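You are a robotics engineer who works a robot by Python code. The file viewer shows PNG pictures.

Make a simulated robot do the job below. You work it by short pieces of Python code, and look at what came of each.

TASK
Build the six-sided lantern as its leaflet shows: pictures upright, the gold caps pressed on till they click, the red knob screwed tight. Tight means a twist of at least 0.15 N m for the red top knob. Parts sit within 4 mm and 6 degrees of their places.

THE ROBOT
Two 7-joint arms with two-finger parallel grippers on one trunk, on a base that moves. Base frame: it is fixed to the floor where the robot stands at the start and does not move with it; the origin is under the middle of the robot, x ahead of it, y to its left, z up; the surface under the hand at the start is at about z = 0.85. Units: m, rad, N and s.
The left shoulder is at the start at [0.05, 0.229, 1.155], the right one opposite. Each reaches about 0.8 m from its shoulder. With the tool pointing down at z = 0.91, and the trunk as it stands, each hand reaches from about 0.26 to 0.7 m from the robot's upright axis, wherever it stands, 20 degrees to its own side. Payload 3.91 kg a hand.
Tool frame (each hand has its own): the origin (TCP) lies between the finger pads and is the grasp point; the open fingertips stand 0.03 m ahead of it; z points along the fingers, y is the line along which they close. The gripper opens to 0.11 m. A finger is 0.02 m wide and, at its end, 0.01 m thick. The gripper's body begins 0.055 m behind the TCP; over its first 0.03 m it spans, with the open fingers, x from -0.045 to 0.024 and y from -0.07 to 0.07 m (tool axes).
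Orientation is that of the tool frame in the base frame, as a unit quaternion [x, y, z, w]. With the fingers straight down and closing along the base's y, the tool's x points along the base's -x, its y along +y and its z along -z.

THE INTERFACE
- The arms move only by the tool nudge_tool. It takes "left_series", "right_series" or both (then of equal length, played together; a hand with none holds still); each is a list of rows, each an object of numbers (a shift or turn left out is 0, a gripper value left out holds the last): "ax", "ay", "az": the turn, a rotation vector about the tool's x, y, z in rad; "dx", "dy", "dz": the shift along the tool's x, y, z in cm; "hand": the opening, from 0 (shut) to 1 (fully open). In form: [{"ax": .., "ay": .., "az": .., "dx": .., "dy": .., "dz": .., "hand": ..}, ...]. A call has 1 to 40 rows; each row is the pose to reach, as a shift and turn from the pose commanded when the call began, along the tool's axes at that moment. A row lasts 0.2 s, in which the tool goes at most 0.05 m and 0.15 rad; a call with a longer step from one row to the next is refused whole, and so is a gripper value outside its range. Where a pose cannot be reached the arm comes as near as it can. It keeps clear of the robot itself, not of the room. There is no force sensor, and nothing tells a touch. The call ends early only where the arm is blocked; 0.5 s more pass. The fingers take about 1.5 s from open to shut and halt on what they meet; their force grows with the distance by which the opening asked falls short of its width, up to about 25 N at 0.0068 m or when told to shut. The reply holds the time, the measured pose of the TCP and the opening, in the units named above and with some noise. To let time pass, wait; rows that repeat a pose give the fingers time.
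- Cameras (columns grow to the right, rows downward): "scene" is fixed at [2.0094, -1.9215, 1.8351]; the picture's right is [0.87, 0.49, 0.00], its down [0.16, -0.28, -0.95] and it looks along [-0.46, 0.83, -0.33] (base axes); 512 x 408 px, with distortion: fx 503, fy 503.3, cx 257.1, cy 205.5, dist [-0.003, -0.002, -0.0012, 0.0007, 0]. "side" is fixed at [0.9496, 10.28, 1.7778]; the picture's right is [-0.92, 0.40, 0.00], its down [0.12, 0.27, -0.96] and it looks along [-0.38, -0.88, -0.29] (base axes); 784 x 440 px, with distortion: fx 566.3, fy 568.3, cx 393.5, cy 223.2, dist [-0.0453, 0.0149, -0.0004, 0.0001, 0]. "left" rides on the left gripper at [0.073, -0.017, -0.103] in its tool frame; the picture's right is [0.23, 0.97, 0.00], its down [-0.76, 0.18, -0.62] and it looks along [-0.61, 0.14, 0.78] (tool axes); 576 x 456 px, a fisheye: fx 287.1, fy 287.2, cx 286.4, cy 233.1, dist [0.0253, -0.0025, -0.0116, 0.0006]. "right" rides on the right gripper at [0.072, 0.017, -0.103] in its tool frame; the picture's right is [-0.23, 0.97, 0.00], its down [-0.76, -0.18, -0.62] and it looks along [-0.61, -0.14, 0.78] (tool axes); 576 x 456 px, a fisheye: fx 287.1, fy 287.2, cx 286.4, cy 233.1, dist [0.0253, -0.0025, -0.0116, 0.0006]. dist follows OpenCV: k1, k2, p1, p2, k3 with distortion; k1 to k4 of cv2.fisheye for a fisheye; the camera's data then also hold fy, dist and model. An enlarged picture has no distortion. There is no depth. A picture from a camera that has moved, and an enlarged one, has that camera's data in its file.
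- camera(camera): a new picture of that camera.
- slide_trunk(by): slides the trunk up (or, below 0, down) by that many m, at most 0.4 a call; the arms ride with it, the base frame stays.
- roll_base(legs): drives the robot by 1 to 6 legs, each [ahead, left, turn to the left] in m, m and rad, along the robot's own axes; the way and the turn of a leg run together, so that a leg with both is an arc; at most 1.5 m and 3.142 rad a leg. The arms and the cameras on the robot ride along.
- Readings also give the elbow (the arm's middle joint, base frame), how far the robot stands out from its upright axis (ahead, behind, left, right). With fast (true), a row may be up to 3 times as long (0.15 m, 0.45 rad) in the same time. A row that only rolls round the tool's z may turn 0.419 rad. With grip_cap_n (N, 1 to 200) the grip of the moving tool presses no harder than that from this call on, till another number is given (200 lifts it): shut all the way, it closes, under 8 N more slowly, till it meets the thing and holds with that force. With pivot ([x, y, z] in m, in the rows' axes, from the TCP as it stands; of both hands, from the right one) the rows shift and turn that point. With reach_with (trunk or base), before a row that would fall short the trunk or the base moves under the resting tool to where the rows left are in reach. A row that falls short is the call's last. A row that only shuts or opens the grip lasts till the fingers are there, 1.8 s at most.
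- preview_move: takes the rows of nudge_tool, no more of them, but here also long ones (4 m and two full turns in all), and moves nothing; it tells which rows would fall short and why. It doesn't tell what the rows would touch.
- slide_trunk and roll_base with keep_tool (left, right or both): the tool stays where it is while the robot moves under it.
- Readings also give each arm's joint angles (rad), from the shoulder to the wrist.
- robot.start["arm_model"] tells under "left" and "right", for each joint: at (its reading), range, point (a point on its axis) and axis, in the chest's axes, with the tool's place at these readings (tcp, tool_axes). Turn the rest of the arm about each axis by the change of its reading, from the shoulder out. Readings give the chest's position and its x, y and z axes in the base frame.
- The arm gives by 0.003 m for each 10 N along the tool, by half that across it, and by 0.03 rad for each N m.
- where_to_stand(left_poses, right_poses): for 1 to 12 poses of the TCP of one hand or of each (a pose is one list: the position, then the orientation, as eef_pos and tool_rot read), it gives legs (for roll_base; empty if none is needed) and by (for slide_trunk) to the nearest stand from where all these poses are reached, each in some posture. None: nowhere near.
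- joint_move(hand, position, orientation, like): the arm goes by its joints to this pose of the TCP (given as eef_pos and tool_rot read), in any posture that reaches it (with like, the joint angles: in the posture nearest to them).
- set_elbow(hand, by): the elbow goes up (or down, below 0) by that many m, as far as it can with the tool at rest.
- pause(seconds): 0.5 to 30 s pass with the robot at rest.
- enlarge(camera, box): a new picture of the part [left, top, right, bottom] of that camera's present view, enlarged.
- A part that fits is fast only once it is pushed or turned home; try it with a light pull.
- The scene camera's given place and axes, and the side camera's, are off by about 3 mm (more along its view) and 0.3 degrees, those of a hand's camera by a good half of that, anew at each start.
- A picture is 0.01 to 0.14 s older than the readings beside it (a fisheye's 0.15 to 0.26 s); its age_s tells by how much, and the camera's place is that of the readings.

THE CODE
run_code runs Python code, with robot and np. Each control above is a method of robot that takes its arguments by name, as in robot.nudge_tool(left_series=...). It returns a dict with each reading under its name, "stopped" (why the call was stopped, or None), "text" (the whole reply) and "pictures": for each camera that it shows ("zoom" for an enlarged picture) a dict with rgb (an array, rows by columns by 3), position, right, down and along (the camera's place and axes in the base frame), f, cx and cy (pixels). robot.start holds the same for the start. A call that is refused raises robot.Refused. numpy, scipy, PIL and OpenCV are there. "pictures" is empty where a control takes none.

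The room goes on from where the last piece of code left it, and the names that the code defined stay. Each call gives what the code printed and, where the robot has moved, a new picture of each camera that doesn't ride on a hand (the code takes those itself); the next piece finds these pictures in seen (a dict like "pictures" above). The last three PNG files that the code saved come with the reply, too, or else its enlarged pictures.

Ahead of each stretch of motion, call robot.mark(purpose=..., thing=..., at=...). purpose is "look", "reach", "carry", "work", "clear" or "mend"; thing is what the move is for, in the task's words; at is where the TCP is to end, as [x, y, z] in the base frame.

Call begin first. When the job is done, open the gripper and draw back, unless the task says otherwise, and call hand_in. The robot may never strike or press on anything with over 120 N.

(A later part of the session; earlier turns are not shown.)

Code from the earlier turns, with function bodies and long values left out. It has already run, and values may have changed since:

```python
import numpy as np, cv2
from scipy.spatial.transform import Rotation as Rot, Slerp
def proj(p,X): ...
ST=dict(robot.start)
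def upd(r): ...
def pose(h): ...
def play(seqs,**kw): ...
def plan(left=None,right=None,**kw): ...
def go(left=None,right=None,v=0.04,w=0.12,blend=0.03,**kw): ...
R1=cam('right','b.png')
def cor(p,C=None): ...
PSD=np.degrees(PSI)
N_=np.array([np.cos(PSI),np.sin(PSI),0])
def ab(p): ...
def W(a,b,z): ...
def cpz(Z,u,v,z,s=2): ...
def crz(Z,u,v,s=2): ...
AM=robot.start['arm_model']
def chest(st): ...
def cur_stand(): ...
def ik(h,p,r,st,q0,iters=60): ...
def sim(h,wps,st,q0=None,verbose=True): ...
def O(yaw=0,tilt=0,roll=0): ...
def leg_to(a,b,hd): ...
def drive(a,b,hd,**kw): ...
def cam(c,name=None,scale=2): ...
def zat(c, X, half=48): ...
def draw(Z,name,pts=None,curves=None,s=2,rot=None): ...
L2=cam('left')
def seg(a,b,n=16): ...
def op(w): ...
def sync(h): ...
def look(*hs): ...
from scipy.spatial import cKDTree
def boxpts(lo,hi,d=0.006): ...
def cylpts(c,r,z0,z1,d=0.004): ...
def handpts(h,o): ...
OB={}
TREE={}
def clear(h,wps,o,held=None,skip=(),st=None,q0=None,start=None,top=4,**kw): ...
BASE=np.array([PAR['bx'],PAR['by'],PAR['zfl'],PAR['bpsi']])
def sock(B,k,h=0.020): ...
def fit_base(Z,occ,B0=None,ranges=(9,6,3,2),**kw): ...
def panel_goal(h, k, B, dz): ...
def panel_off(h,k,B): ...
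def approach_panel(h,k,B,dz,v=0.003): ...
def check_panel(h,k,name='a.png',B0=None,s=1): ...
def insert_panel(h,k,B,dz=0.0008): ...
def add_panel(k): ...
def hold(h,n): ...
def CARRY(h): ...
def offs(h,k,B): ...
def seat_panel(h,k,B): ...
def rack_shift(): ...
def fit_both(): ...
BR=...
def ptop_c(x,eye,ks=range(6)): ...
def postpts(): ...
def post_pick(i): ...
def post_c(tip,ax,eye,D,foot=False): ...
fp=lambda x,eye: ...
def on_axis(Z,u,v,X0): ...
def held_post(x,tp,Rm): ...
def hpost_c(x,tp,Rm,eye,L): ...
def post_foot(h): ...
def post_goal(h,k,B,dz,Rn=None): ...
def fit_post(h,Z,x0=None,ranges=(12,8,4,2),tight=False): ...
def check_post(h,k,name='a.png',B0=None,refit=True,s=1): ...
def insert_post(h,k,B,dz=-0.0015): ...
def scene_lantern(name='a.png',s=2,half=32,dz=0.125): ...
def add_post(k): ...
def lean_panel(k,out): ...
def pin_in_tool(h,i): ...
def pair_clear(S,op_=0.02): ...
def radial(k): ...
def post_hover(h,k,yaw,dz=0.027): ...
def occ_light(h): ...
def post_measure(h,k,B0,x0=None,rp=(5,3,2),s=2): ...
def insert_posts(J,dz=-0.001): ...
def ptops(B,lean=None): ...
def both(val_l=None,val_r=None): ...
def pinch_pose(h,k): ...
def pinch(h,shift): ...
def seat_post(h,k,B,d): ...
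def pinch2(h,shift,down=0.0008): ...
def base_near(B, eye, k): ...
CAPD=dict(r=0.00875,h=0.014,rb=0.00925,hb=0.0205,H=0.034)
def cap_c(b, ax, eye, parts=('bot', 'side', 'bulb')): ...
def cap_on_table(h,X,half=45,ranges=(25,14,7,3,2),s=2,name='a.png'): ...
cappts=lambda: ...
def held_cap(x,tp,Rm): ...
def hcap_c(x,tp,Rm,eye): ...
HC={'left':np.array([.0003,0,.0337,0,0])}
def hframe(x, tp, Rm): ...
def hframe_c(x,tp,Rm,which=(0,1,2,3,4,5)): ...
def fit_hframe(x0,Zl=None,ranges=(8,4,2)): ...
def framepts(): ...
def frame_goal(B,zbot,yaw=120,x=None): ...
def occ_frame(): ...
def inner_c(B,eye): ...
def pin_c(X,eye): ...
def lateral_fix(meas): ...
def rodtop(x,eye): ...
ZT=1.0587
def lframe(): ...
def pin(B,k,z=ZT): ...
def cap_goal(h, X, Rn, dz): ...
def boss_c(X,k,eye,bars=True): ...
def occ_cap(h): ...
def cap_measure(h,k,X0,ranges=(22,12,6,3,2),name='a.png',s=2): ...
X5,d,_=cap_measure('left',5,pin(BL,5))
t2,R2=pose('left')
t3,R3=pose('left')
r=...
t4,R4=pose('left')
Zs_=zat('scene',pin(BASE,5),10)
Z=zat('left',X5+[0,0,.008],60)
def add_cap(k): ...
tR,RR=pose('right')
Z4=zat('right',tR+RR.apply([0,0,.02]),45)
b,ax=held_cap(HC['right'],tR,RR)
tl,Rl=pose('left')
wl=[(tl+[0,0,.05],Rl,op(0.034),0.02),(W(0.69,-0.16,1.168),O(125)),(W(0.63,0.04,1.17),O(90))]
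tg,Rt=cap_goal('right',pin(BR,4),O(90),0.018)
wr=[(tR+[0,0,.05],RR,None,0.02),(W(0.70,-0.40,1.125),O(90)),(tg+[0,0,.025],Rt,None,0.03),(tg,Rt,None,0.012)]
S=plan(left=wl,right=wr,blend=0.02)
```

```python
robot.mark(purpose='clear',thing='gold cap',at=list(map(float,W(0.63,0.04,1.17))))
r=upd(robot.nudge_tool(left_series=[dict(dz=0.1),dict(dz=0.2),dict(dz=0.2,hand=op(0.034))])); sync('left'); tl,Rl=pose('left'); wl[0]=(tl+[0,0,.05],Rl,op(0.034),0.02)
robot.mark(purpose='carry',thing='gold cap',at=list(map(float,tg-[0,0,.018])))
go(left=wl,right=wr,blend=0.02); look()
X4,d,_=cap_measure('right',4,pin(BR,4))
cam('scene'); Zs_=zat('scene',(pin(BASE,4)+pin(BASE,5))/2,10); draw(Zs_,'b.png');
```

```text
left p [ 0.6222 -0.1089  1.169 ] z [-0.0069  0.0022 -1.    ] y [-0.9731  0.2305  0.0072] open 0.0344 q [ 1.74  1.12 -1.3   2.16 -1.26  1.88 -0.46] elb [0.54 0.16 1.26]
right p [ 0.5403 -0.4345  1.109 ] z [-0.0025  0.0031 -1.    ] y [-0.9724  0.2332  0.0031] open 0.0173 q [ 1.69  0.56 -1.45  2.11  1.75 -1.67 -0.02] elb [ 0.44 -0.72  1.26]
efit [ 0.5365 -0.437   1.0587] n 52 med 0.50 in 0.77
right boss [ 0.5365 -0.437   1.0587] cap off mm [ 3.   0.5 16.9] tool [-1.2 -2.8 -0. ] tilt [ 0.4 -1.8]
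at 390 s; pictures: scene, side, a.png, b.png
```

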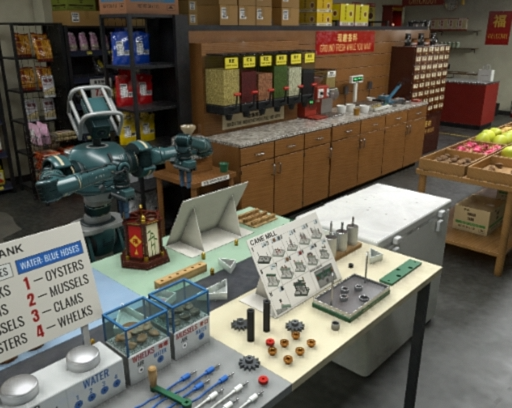

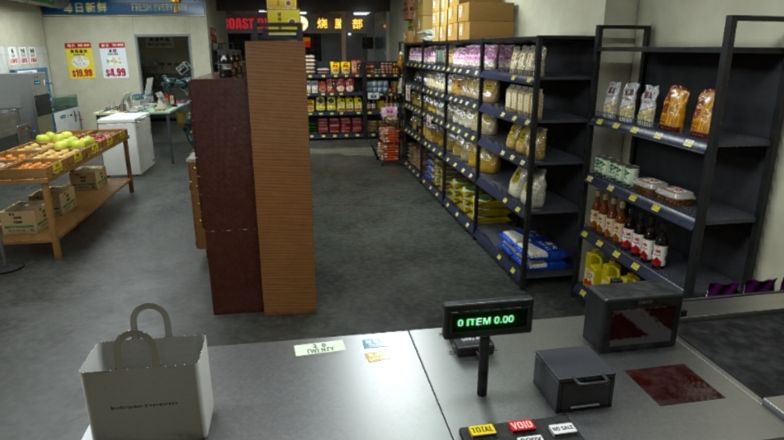

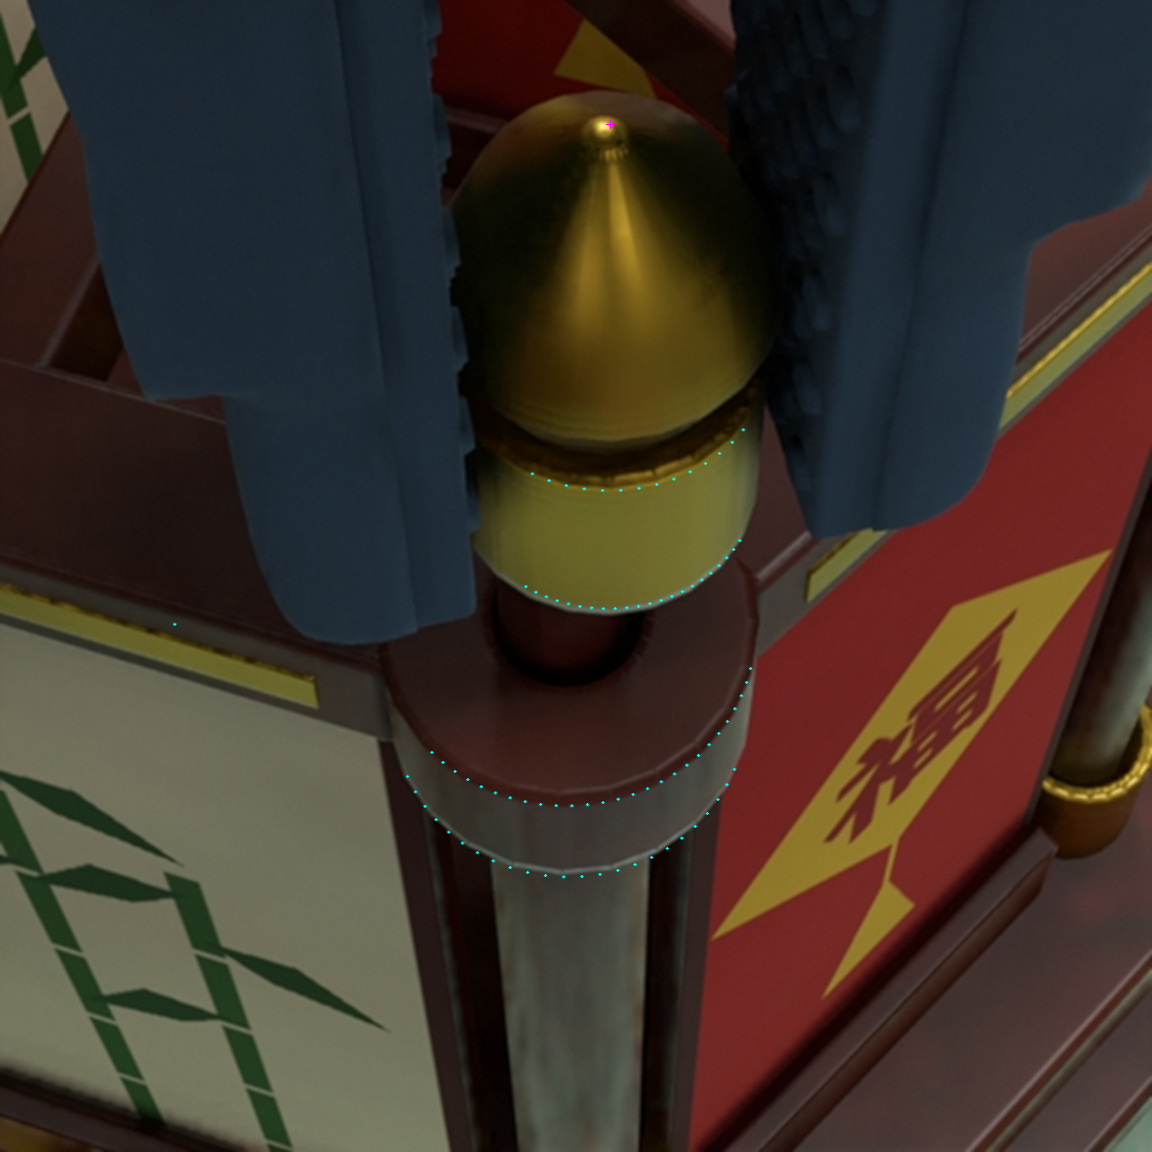

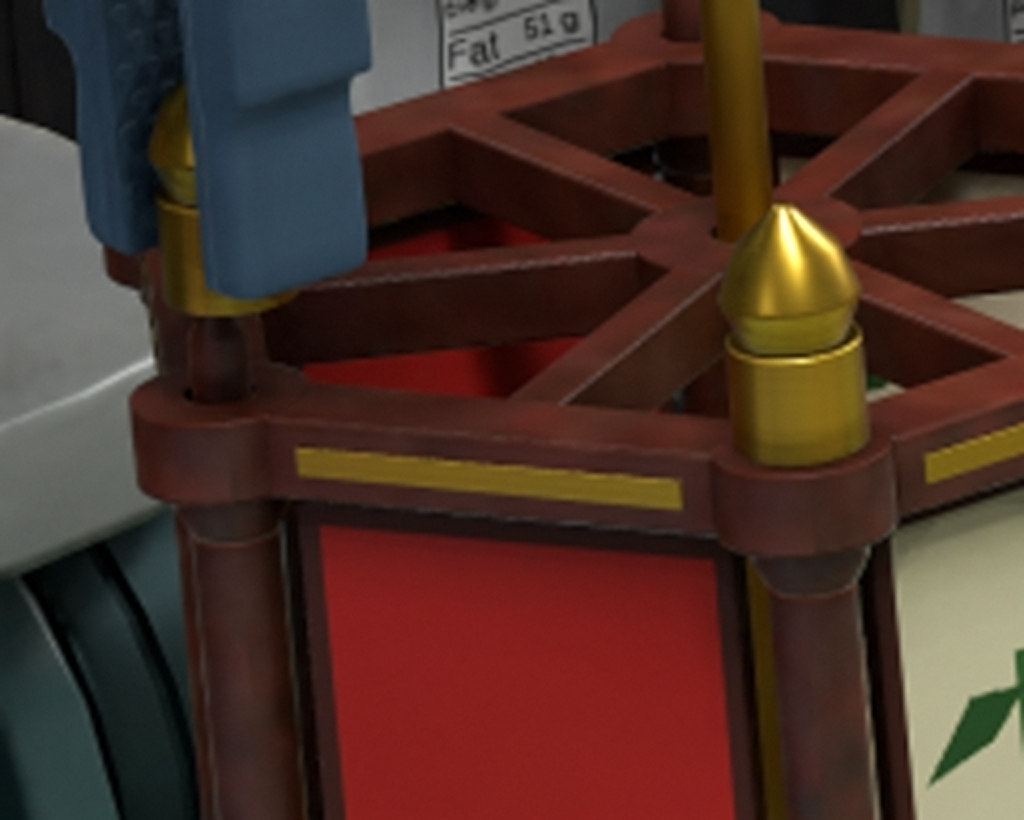

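```python
ZT=1.0597
X4,d,_=cap_measure('right',4,np.r_[X4[:2],ZT],ranges=(8,4,2),name=None)
def press_cap(h,d,press=0.0065,pull=0.002):
    tp,Rm=pose(h); base=tp-d*[1,1,0]; H=d[2]; seq=[]
    lat=np.linalg.norm(d[:2]); n=1 if lat<0.002 else 2
    for i in range(1,n+1): seq.append(tp+(base-tp)*i/n-[0,0,max(H-0.014,0)*i/n])
    z0=max(H-0.014,0); m=int(np.ceil((H-z0)/0.0035))
    seq+=[base-[0,0,z0+(H-z0)*(i/m)**1.0] for i in range(1,m+1)]
    seq+=[base-[0,0,H+press*f] for f in(.4,.75,1,1)]
    if pull: seq+=[base-[0,0,H+z] for z in(press*.5,0,-pull*.6,-pull)]
    r=play({h:[(p,Rm,None) for p in seq]}); look(); print('travel mm',np.round((pose(h)[0]-tp)*1000,1),'expected z',-(H-pull)*1000); return r
def vshift(Za,Zb,box):
    # vertical shift (px of the 2x picture) of a patch between two equal zooms
    l,t,r_,b=box; A=cv2.cvtColor(draw(Za,None),cv2.COLOR_RGB2GRAY).astype(np.float32); Bm=cv2.cvtColor(draw(Zb,None),cv2.COLOR_RGB2GRAY).astype(np.float32)
    m=25; res=cv2.matchTemplate(Bm[max(t-m,0):b+m,max(l-m,0):r_+m],A[t:b,l:r_],cv2.TM_CCOEFF_NORMED); j=np.unravel_index(res.argmax(),res.shape); return j[1]-min(m,l),j[0]-min(m,t),float(res.max())
ZS0=Zs_
robot.mark(purpose='work',thing='gold cap',at=list(map(float,pose('right')[0]-d)))
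press_cap('right',d)
cam('scene'); Zs_=zat('scene',(pin(BASE,4,1.0587)+pin(BASE,5,1.0587))/2,10); draw(Zs_,'b.png'); print('strip',vshift(ZS0,Zs_,(280,435,400,495)),'collar',vshift(ZS0,Zs_,(165,490,295,560)))
_,d2,_=cap_measure('right',4,X4+[0,0,.0015],ranges=(12,6,3,2))
```

```text
efit [ 0.5363 -0.4373  1.0597] n 57 med 0.42 in 0.77
right boss [ 0.5363 -0.4373  1.0597] cap off mm [ 3.2  0.8 15.9] tool [-1.5 -2.9  0. ] tilt [ 0.4 -1.8]
right p [ 0.536  -0.4349  1.0943] z [ 0.0019  0.004  -1.    ] y [-0.9724  0.2332 -0.0009] open 0.017 q [ 1.66  0.57 -1.47  2.13  1.71 -1.65 -0.01] elb [ 0.44 -0.72  1.26]
travel mm [ -3.1   0.4 -14.6] expected z -13.947951181116915
strip (np.int64(1), np.int64(0), 0.9960463643074036) collar (np.int64(-1), np.int64(0), 0.9740880727767944)
efit [ 0.5357 -0.4367  1.0608] n 40 med 0.54 in 0.55
right boss [ 0.5357 -0.4367  1.0608] cap off mm [0.7 0.6 0.1] tool [-0.7 -0.6  0. ] tilt [-0.7 -0.8]
at 393 s; pictures: scene, side, b.png, a.png
```

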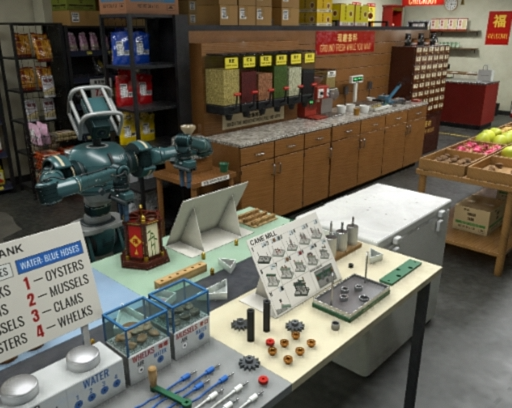

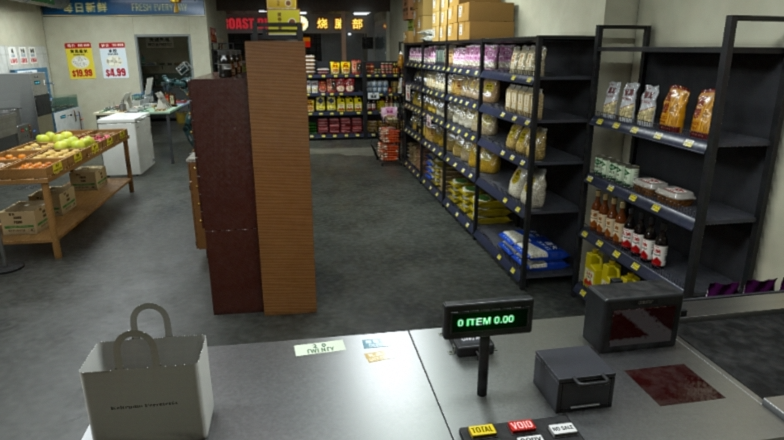

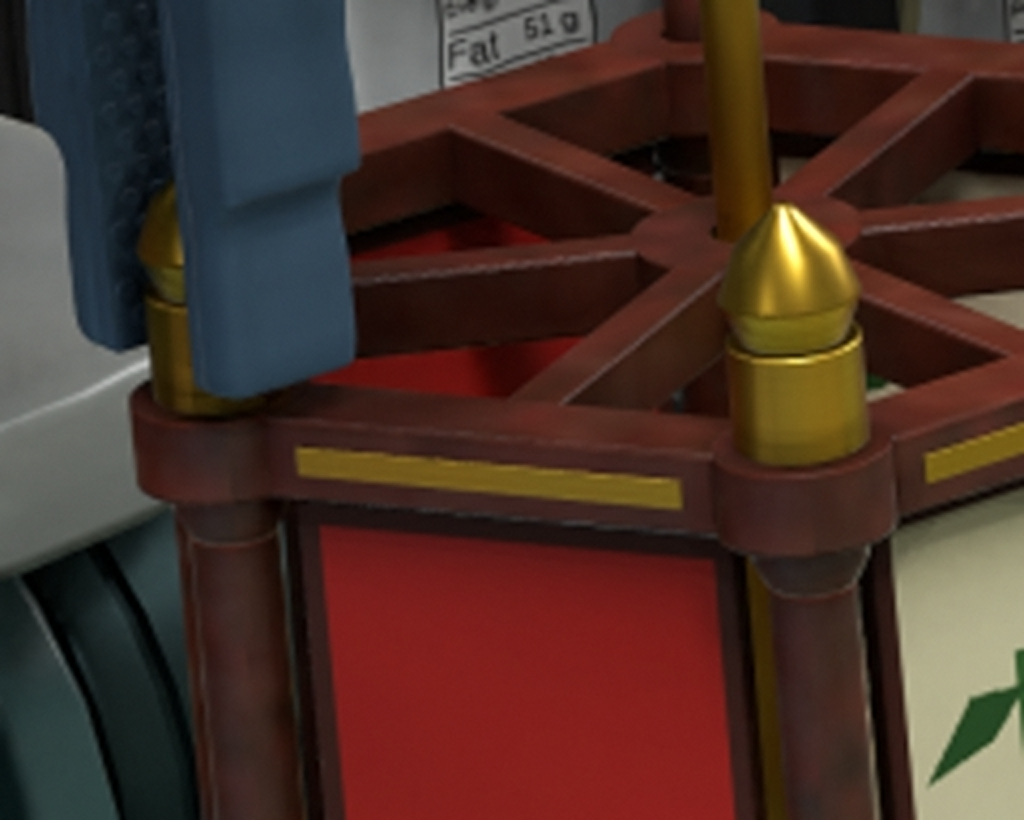

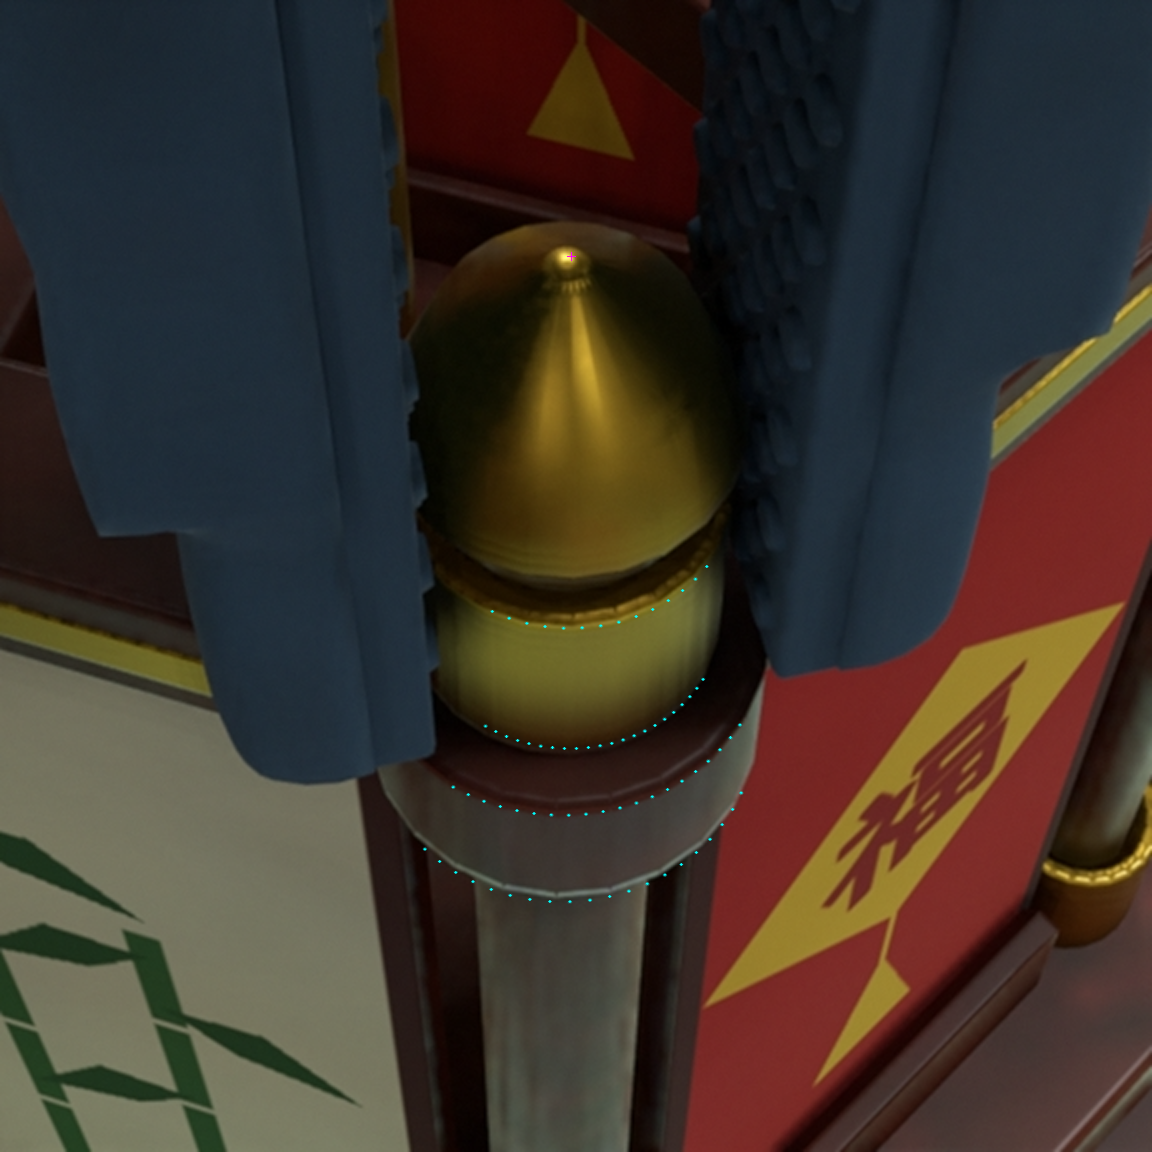

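```python
ZS1=Zs_
r=upd(robot.nudge_tool(right_series=[dict(dz=-0.1),dict(dz=-0.18)])); look()
cam('scene'); Zs_=zat('scene',(pin(BASE,4,1.0587)+pin(BASE,5,1.0587))/2,10); draw(Zs_,'b.png'); print('strip',vshift(ZS1,Zs_,(280,435,400,495)),'collar',vshift(ZS1,Zs_,(165,490,295,560)),'finger',vshift(ZS1,Zs_,(200,150,360,330)))
```

```text
strip (np.int64(-4), np.int64(-13), 0.9931677579879761) collar (np.int64(-3), np.int64(-14), 0.8336702585220337) finger (np.int64(-6), np.int64(-12), 0.9418448209762573)
at 395 s; pictures: scene, side, b.png
```

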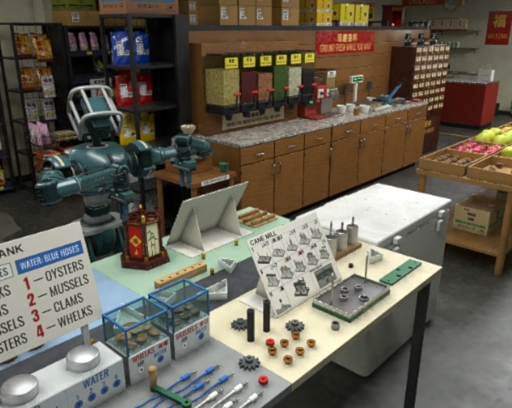

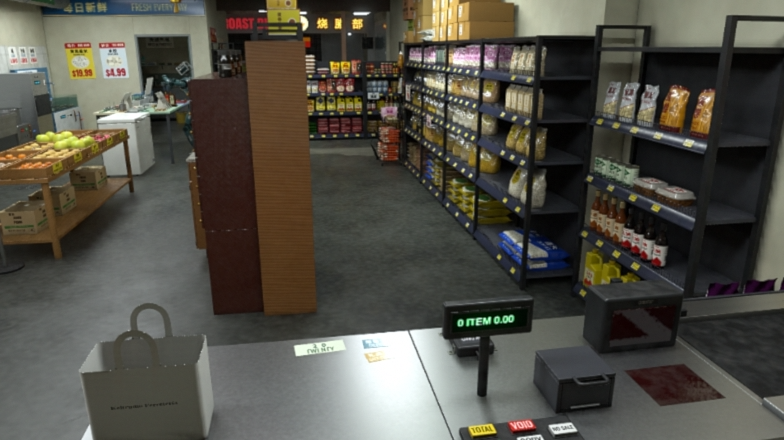

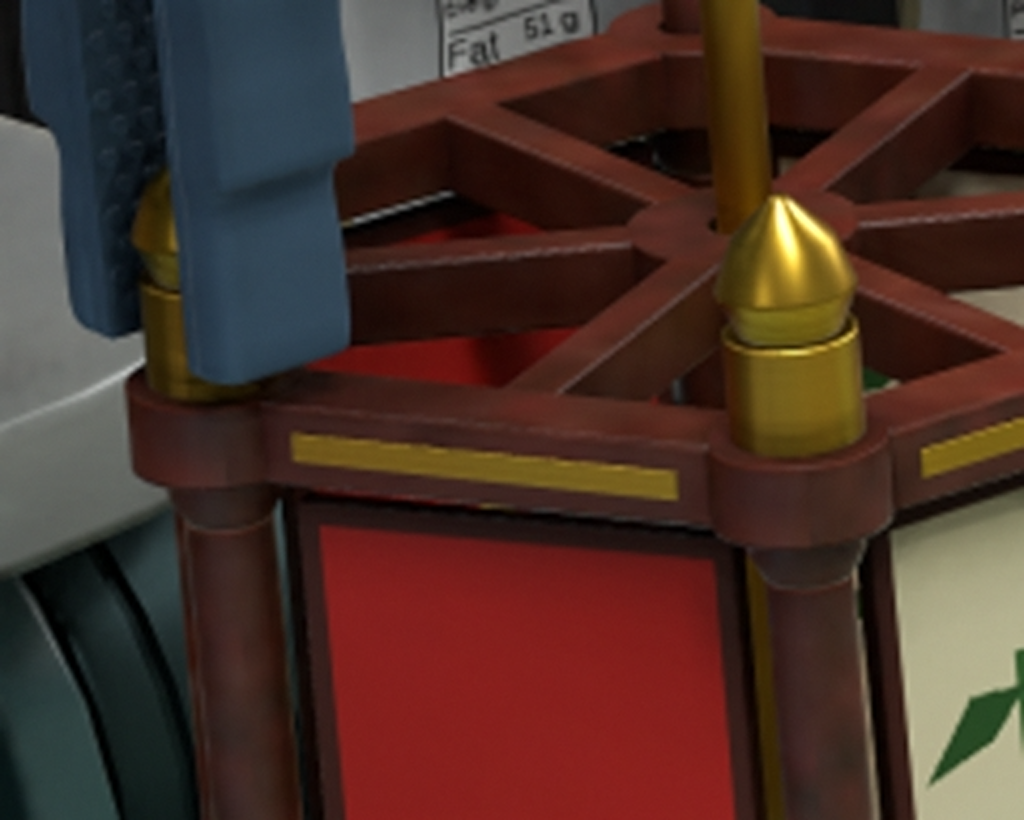

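```python
add_cap(4)
print(ST['stands out'], ST['robot x, y, heading'], cur_stand())
c5=W(1.056,-0.726,0.8841)
draw(zat('scene',c5,45),'a.png',pts={'c5':c5})
def after_drive(h,st,p=None,r=None):
    p0,r0=pose(h); p=p0 if p is None else p; r=r0 if r is None else r
    c0,R0=chest(cur_stand()); c1,R1=chest(st); return c1+R1.apply(R0.inv().apply(p-c0)),R1*R0.inv()*r
tR,RR=pose('right'); pre=tR+[0,0,0.06]
qpre=sim('right',[(pre,RR)],cur_stand(),verbose=False)
for st in [(0.30,-0.55,40,0.08),(0.30,-0.55,35,0.08),(0.30,-0.50,45,0.08),(0.30,-0.58,45,0.08)]:
    s0=after_drive('right',st,pre,RR); print(st,np.round(ab(s0[0]),3))
    for yw in (90,):
        wr=[(W(0.85,-0.58,1.08),O(110),op(0.04)),(c5+[0,0,.10],O(yw)),(c5,O(yw))]
        q=clear('right',wr,0.034,st=st,q0=qpre,start=s0,top=3)
        tg,Rt=cap_goal('right',pin(BR,3),O(60),0.018)
        q=clear('right',[(c5+[0,0,.08],O(yw)),(W(0.62,-0.42,1.14),O(70)),(tg+[0,0,.03],Rt),(tg,Rt)],0.017,st=st,q0=q,start=(c5,O(yw)),held=cappts(),top=5)
```

```text
[0.402, 0.295, 0.565, 0.44] [0.2263, -0.2729, -0.243] (np.float64(0.28329436756874193), np.float64(-0.21491801065482288), np.float64(-0.2990036827875766), np.float64(0.07630000000000003))
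(0.3, -0.55, 40, 0.08) [ 0.614 -0.392  1.161]
rows 20 ik err 0.0002 margin 0.25 q [ 1.19  1.02 -1.55  0.62  1.71 -1.24 -1.31] hand-table 3mm@19
rows 24 ik err 0.0002 margin 0.29 q [ 1.72  0.08 -1.52  1.62  1.72 -1.63  1.2 ] held-table 4mm@0 held-L_post3 6mm@23 hand-table 8mm@0 hand-L_post3 11mm@23 held-L_frame 18mm@23
(0.3, -0.55, 35, 0.08) [ 0.626 -0.42   1.161]
rows 19 ik err 0.0002 margin 0.26 q [ 1.23  0.81 -1.5   0.41  1.65 -1.28 -1.39] hand-table 3mm@18
rows 24 ik err 0.0002 margin 0.29 q [ 1.72 -0.03 -1.51  1.54  1.72 -1.63  1.13] held-table 4mm@0 held-L_post3 6mm@23 hand-table 8mm@0 hand-L_post3 11mm@23 held-L_frame 18mm@23
(0.3, -0.5, 45, 0.08) [ 0.599 -0.315  1.161]
rows 21 ik err 0.0002 margin 0.25 q [ 1.16  1.24 -1.67  0.67  1.88 -1.17 -1.41] hand-table 3mm@20 hand-L_cap4 32mm@1 hand-L_post4 56mm@1
rows 24 ik err 0.0002 margin 0.10 q [ 1.74  0.31 -1.52  1.92  1.75 -1.61  1.36] held-table 4mm@0 held-L_post3 6mm@23 hand-table 8mm@0 hand-L_post3 11mm@23 held-L_frame 18mm@23
(0.3, -0.58, 45, 0.08) [ 0.599 -0.395  1.161]
rows 20 ik err 0.0002 margin 0.25 q [ 1.19  1.15 -1.6   0.76  1.75 -1.2  -1.21] hand-table 3mm@19
rows 24 ik err 0.0001 margin 0.29 q [ 1.71  0.11 -1.52  1.57  1.71 -1.64  1.2 ] held-table 4mm@0 held-L_post3 6mm@23 hand-table 8mm@0 hand-L_post3 11mm@23 held-L_frame 18mm@23
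at 395 s; pictures: a.png
```

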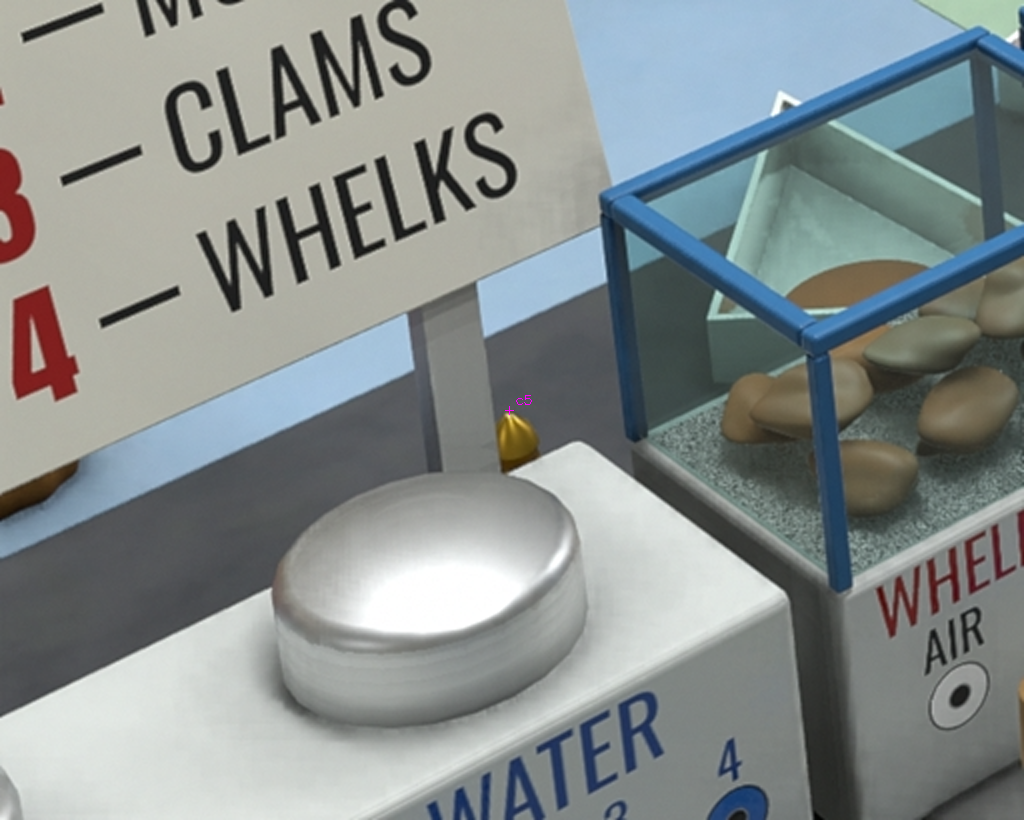

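```python
Zw=robot.enlarge(camera='scene',box=[0,170,240,408])['pictures']['zoom']; Zw['cam']='scene'
grid={'%.1f,%.1f'%(a,b):W(a,b,.85) for a in(1.1,1.2,1.3,1.4,1.5) for b in(-0.6,-0.8,-1.0)}
draw(Zw,'a.png',pts=grid);
```

```text
at 395 s; pictures: a.png
```

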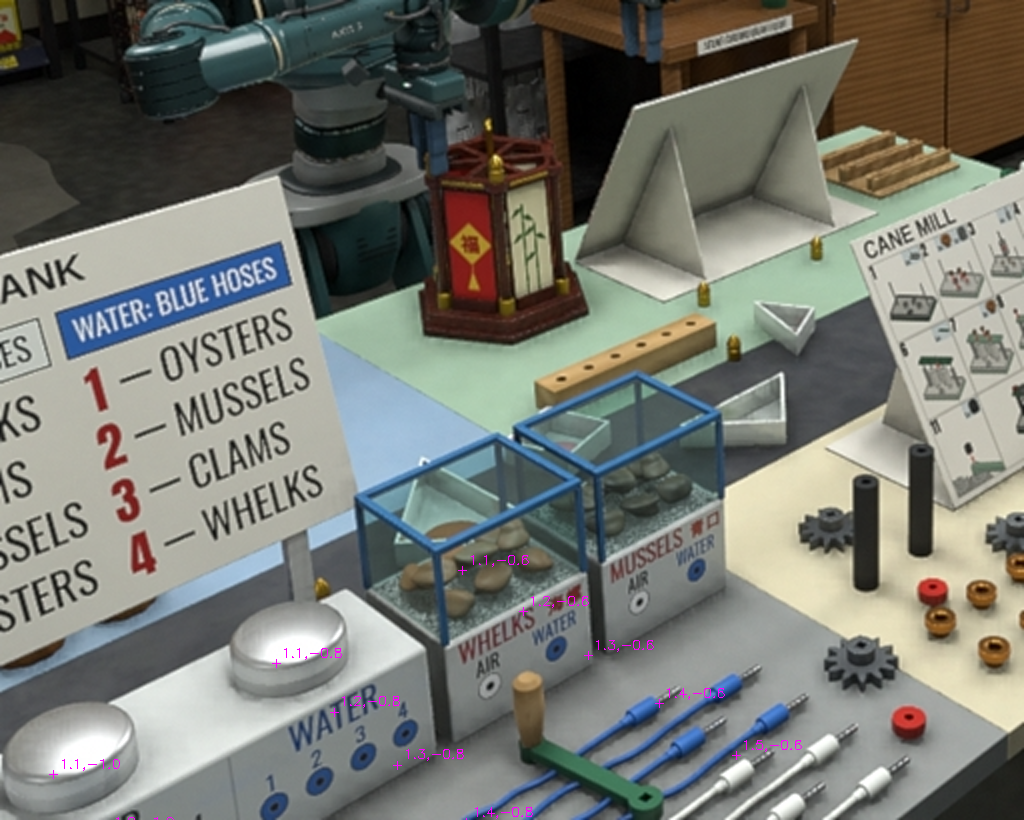

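```python
Xs=W(1.13,-0.78,1.1); L=[]
def scan(name,v):
    if isinstance(v,dict) and 'rgb' in v and 'position' in v:
        if 'cam' not in v or v['cam'] in('scene','side'): return
        q=cor(v)
        if (Xs-q['position'])@q['along']>0:
            uv=proj(q,Xs)
            if 0<uv[0]<v['rgb'].shape[1] and 0<uv[1]<v['rgb'].shape[0]: L.append((name,v)); print(name,v['cam'],np.round(ab(q['position']),2),np.round(uv))
    elif isinstance(v,dict) and len(v)<60:
        for k,x in v.items():
            if isinstance(x,dict): scan(name+'.'+str(k),x)
    elif isinstance(v,list) and len(v)<60:
        for k,x in enumerate(v):
            if isinstance(x,dict): scan(name+'.'+str(k),x)
for n,v in list(globals().items()):
    if n.startswith('__') or n in('L',): continue
    try: scan(n,v)
    except Exception as e: pass
for nm,uv in dict(tr=(279,178),br=(358,503),tl=(0,262),bl=(0,657),post=(302,600)).items():
    o,d=crz(Zw,*uv); print(nm,[np.round(ab(o+d*((a-ab(o)[0])/(d@N_))),3) for a in(1.10,1.15,1.2)])
for nm,uv in dict(tank_fl=(449,743),tank_fr=(592,668),box_fr=(436,748)).items(): print(nm,np.round(ab(cpz(Zw,*uv,.85)),3))
X0=cpz(Zw,449,743,.85); zt=on_axis(Zw,438,552,X0)[2]; print('tank top',zt,np.round(ab(cpz(Zw,358,497,zt)),3),np.round(ab(cpz(Zw,497,437,zt)),3))
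X0=cpz(Zw,436,748,.85); zt=on_axis(Zw,427,648,X0)[2]; print('box top',zt,np.round(ab(cpz(Zw,348,590,zt)),3))
```

```text
R.pictures.right right [ 0.37 -0.26  1.31] [102. 392.]
R0 right [ 0.37 -0.26  1.31] [102. 392.]
R1 right [ 0.43 -0.29  1.33] [234. 282.]
L2 left [ 0.62 -0.3   1.3 ] [ 95. 191.]
tr [array([ 1.1  , -0.739,  1.307]), array([ 1.15 , -0.764,  1.327]), array([ 1.2  , -0.79 ,  1.347])]
br [array([ 1.1  , -0.702,  0.973]), array([ 1.15 , -0.728,  1.006]), array([ 1.2  , -0.755,  1.039])]
tl [array([ 1.1  , -0.969,  1.304]), array([ 1.15 , -0.985,  1.324]), array([ 1.2  , -1.001,  1.344])]
bl [array([ 1.1  , -1.022,  0.978]), array([ 1.15 , -1.036,  1.01 ]), array([ 1.2  , -1.05 ,  1.043])]
post [array([ 1.1  , -0.768,  0.901]), array([ 1.15 , -0.792,  0.937]), array([ 1.2  , -0.816,  0.973])]
tank_fl [ 1.309 -0.755  0.85 ]
tank_fr [ 1.317 -0.609  0.85 ]
box_fr [ 1.306 -0.766  0.85 ]
tank top 1.0377131717245063 [ 1.189 -0.749  1.038] [ 1.192 -0.607  1.038]
box top 0.9504208178691311 [ 1.185 -0.766  0.95 ]
at 395 s; pictures: none, as the robot has not moved
```

```python
pp_={'tr1.10':W(1.1,-0.739,1.307),'tr1.15':W(1.15,-0.764,1.327),'tr1.2':W(1.2,-0.79,1.347),'br1.15':W(1.15,-0.728,1.006),'br1.2':W(1.2,-0.755,1.039),'c5':c5}
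draw(R1,'a.png',pts=pp_,s=2); draw(L2,'b.png',pts=pp_,s=2);
```

```text
at 395 s; pictures: a.png, b.png
```

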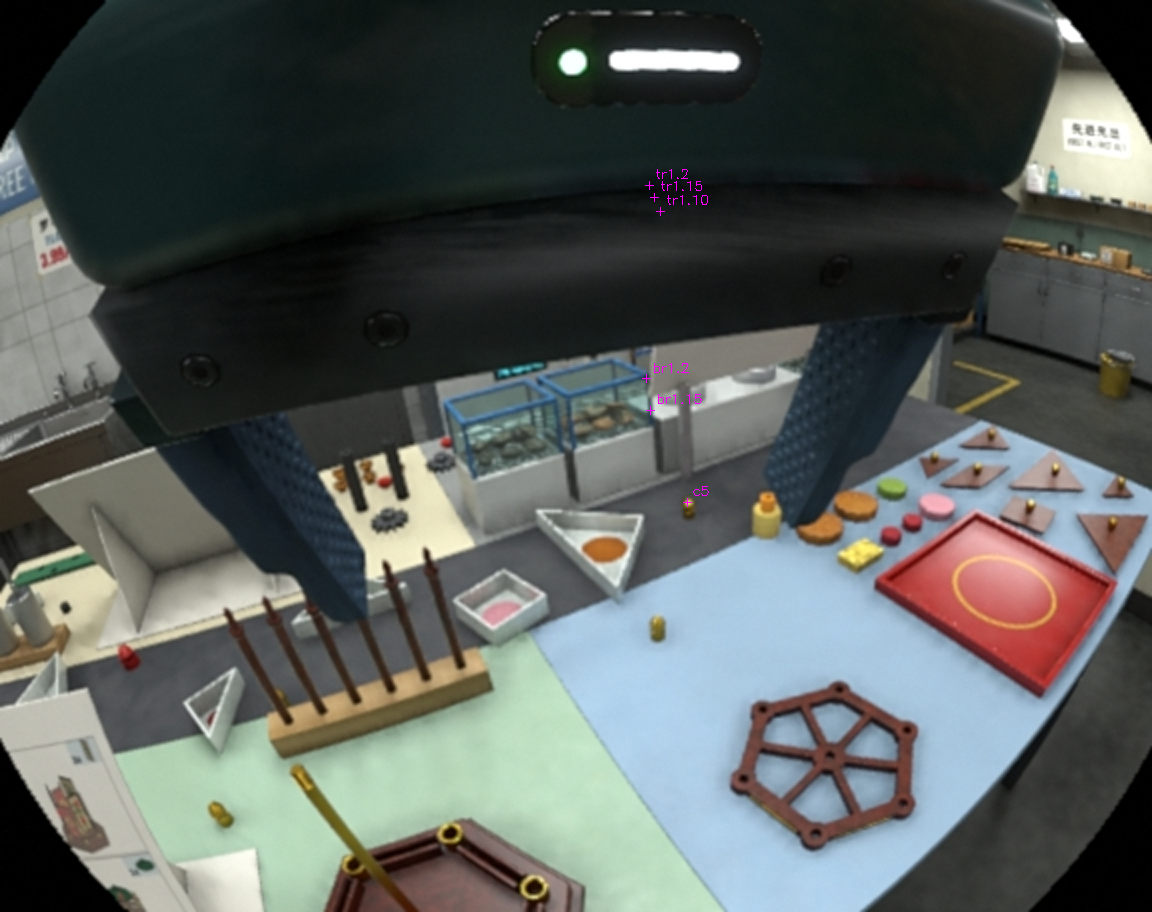

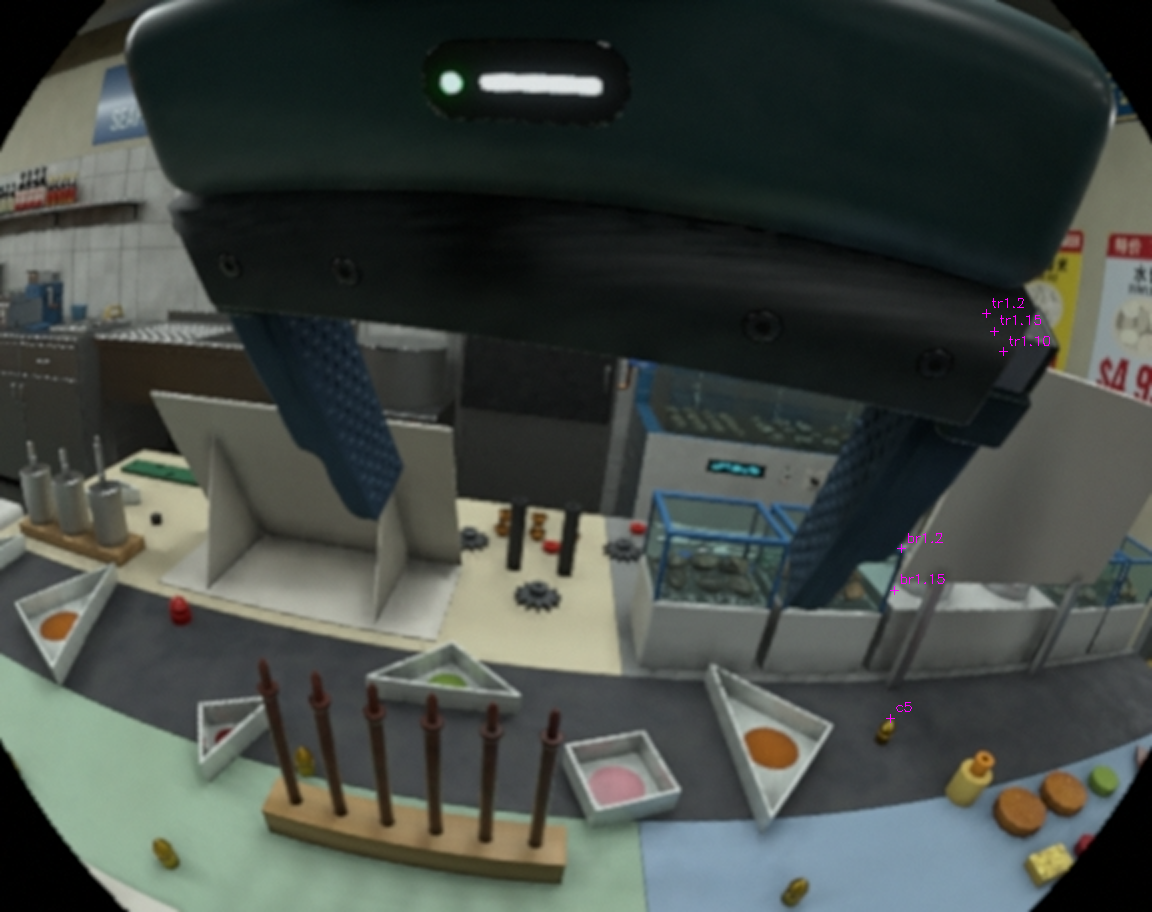

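```python
def WWp(P): return np.array([W(*p) for p in P])
zz,bb=np.meshgrid(np.arange(1.02,1.315,.006),np.arange(-1.05,-.738,.006)); OB['sign']=WWp(np.c_[1.172-(zz.ravel()-1.02)*.24,bb.ravel(),zz.ravel()])
OB['tanks']=np.vstack([WWp(boxpts([1.185,-.755,.85],[1.2,-.45,1.04],.008)),WWp(boxpts([1.16,-1.05,.85],[1.2,-.766,.96],.008)),WWp(boxpts([1.16,-.81,.85],[1.18,-.785,1.03],.006))])
tri3=[ab(cpz(L2,*uv,.885)) for uv in[(710,666),(831,727),(767,806)]]; print(np.round(tri3,3))
OB['tray_o']=np.vstack([seg(W(*tri3[i][:2],z),W(*tri3[(i+1)%3][:2],z),40) for i in range(3) for z in(.86,.873,.887)])
st=(0.30,-0.56,42,0.08); s0=after_drive('right',st,pre,RR); print(np.round(ab(s0[0]),3))
for yw in (90,120):
    wr=[(W(0.90,-0.62,1.02),O((132+yw)/2),op(0.04)),(c5+[0,0,.062]-0.02*N_,O(yw)),(c5+[0,0,.04],O(yw),None,.02),(c5,O(yw))]
    q=clear('right',wr,0.034,st=st,q0=qpre,start=s0,top=6,blend=0.02)
# hands during the drive
def drive_check(st1,hands=None,n=14,ops=0.04):
    st0=cur_stand(); lg=leg_to(*st1[:3]); x,y,th=ST['robot x, y, heading']; best={}
    for f in np.linspace(0,1,n):
        w=lg[2]*f; V=np.eye(2) if abs(w)<1e-6 else np.array([[np.sin(w),-(1-np.cos(w))],[1-np.cos(w),np.sin(w)]])/w
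        dxy=Rot.from_euler('z',th).apply(np.r_[V@np.array(lg[:2])*f,0]); c=ab(np.array([x,y,0])+dxy); stf=(c[0],c[1],np.degrees(th+w)-PSD,st0[3]); out=[]
        for h in('left','right'):
            p,r,q=(hands or {}).get(h) or (*pose(h),ST[h+'_joint angles']); p,r=after_drive(h,stf,p,r); q,e,el,wr_=ik(h,p,r,stf,q,20); cc_,Rc=chest(stf); sh=cc_+Rc.apply(AM[h]['point'][1])
            for g,(P,rad) in dict(hand=(p+r.apply(handpts(h,ops)),0),arm=(np.vstack([seg(sh,W(*el),15),seg(W(*el),W(*wr_),15)]),.055)).items():
                for k in OB:
                    if k not in TREE or TREE[k][0] is not OB[k]: TREE[k]=(OB[k],cKDTree(OB[k]))
                    d_=TREE[k][1].query(P,distance_upper_bound=.1+rad)[0].min()-rad
                    if d_<best.get((h,g,k),.1): best[(h,g,k)]=d_
            out.append(np.round(ab(p)[:2],2))
        best['amax']=min(best.get('amax',1),-stf[0])
    print('leg',np.round(lg,3),'a max %.3f'%-best.pop('amax'),[(k,round(v*1000)) for k,v in sorted(best.items(),key=lambda x:x[1])[:5]])
drive_check(st,hands={'right':(pre,RR,qpre)})
```

```text
[[ 1.153 -0.519  0.885]
 [ 1.046 -0.64   0.885]
 [ 0.941 -0.532  0.885]]
[ 0.608 -0.391  1.161]
rows 20 ik err 0.0002 margin 0.26 q [ 1.2   1.08 -1.59  0.68  1.74 -1.22 -1.27] hand-table 3mm@19 arm-sign 44mm@17 hand-sign 44mm@17 hand-tanks 47mm@19
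rows 20 ik err 0.0002 margin 0.26 q [ 1.19  1.08 -1.58  0.68  1.73 -1.22 -1.79] hand-table 3mm@19 hand-sign 44mm@17 arm-sign 44mm@17 hand-tanks 55mm@19
leg [-0.112 -0.339  0.738] a max 0.300 [(('right', 'hand', 'L_cap4'), 34), (('right', 'hand', 'L_cap5'), 55), (('right', 'hand', 'L_post4'), 58), (('right', 'hand', 'L_frame'), 69), (('left', 'hand', 'leaflet'), 71)]
at 395 s; pictures: none, as the robot has not moved
```

```python
def cap_release(h,down=0.002,o=0.034):
    r=upd(robot.nudge_tool(**{h+'_series':[dict(dz=down*50),dict(dz=down*100),dict(dz=down*100,hand=op(o))]})); sync(h)
tR,RR=pose('right')
robot.mark(purpose='clear',thing='gold cap',at=list(map(float,tR+[0,0,.06])))
cap_release('right',0.0022); tR,RR=pose('right')
go(right=[(np.r_[tR[:2],1.158],RR)],v=0.025)
robot.mark(purpose='reach',thing='gold cap',at=list(map(float,c5)))
drive(*st[:3]); look()
yw=100
wr=[(W(0.90,-0.62,1.02),O((132+yw)/2),op(0.04)),(c5+[0,0,.066]-0.02*N_,O(yw)),(c5+[0,0,.048],O(yw),None,.02)]
q=clear('right',wr+[(c5,O(yw))],0.034,top=6,blend=0.02)
```

```text
right p [ 0.5369 -0.436   1.1573] z [ 0.0016  0.0012 -1.    ] y [-0.9724  0.2332 -0.0012] open 0.0341 q [ 1.76  0.56 -1.38  2.08  1.86 -1.74 -0.02] elb [ 0.44 -0.72  1.29]
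leg [-0.112 -0.339  0.738] stopped stopped in leg 1: the robot was blocked (the scanner: something stands in the base's way); the commanded pose is now the measured one stand [ 0.294 -0.551 40.897  0.083] [0.1576, -0.6051, 0.476] [0.402, 0.295, 0.566, 0.439]
rows 20 ik err 0.0001 margin 0.27 q [ 1.19  1.   -1.56  0.54  1.74 -1.24 -1.52] hand-table 3mm@19 hand-sign 43mm@17 arm-sign 43mm@17 hand-tanks 49mm@19
at 405 s; pictures: scene, side
```

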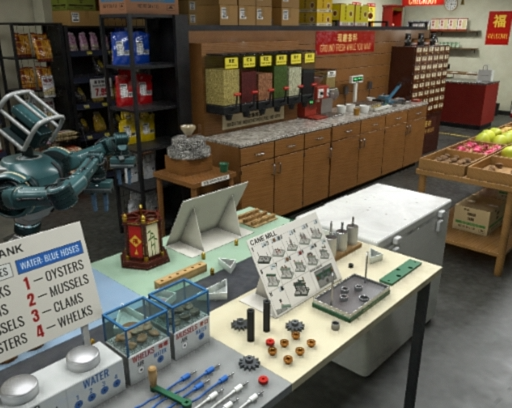

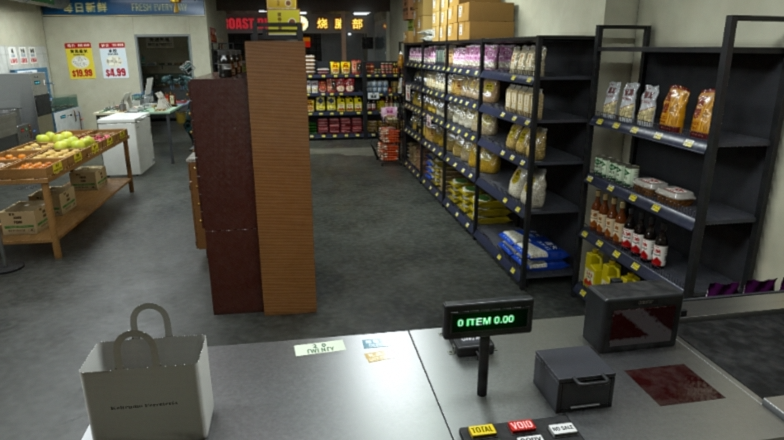

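```python
cam('scene'); Zs2=zat('scene',(pin(BASE,4,1.0587)+pin(BASE,5,1.0587))/2,10); print('panel',vshift(ZS1,Zs2,(300,500,730,600)),'strip',vshift(ZS1,Zs2,(280,435,400,495)),'cap5',vshift(ZS1,Zs2,(715,200,875,470)))
go(right=wr,blend=0.02); look()
x5,_=cap_on_table('right',c5,half=50,ranges=(45,25,14,7,3,2),s=1,name='a.png')
cam('right','b.png',2); cam('left','c.png',2)
```

```text
panel (np.int64(0), np.int64(0), 0.992621660232544) strip (np.int64(0), np.int64(0), 0.9930699467658997) cap5 (np.int64(0), np.int64(-1), 0.9763250350952148)
right p [ 0.857  -0.9515  0.9316] z [ 0.0014 -0.0015 -1.    ] y [-0.9982  0.0594 -0.0015] open 0.0404 q [ 1.28  1.08 -1.51  0.68  1.65 -1.33 -1.45] elb [ 0.57 -0.95  1.19]
efit [ 0.856  -0.9539  0.8511] n 50 med 0.69 in 0.62
right cap [ 1.0566 -0.7254  0.8511] in tool mm [ 2.3  2.5 82. ]
at 410 s; pictures: scene, side, a.png, b.png, c.png
```

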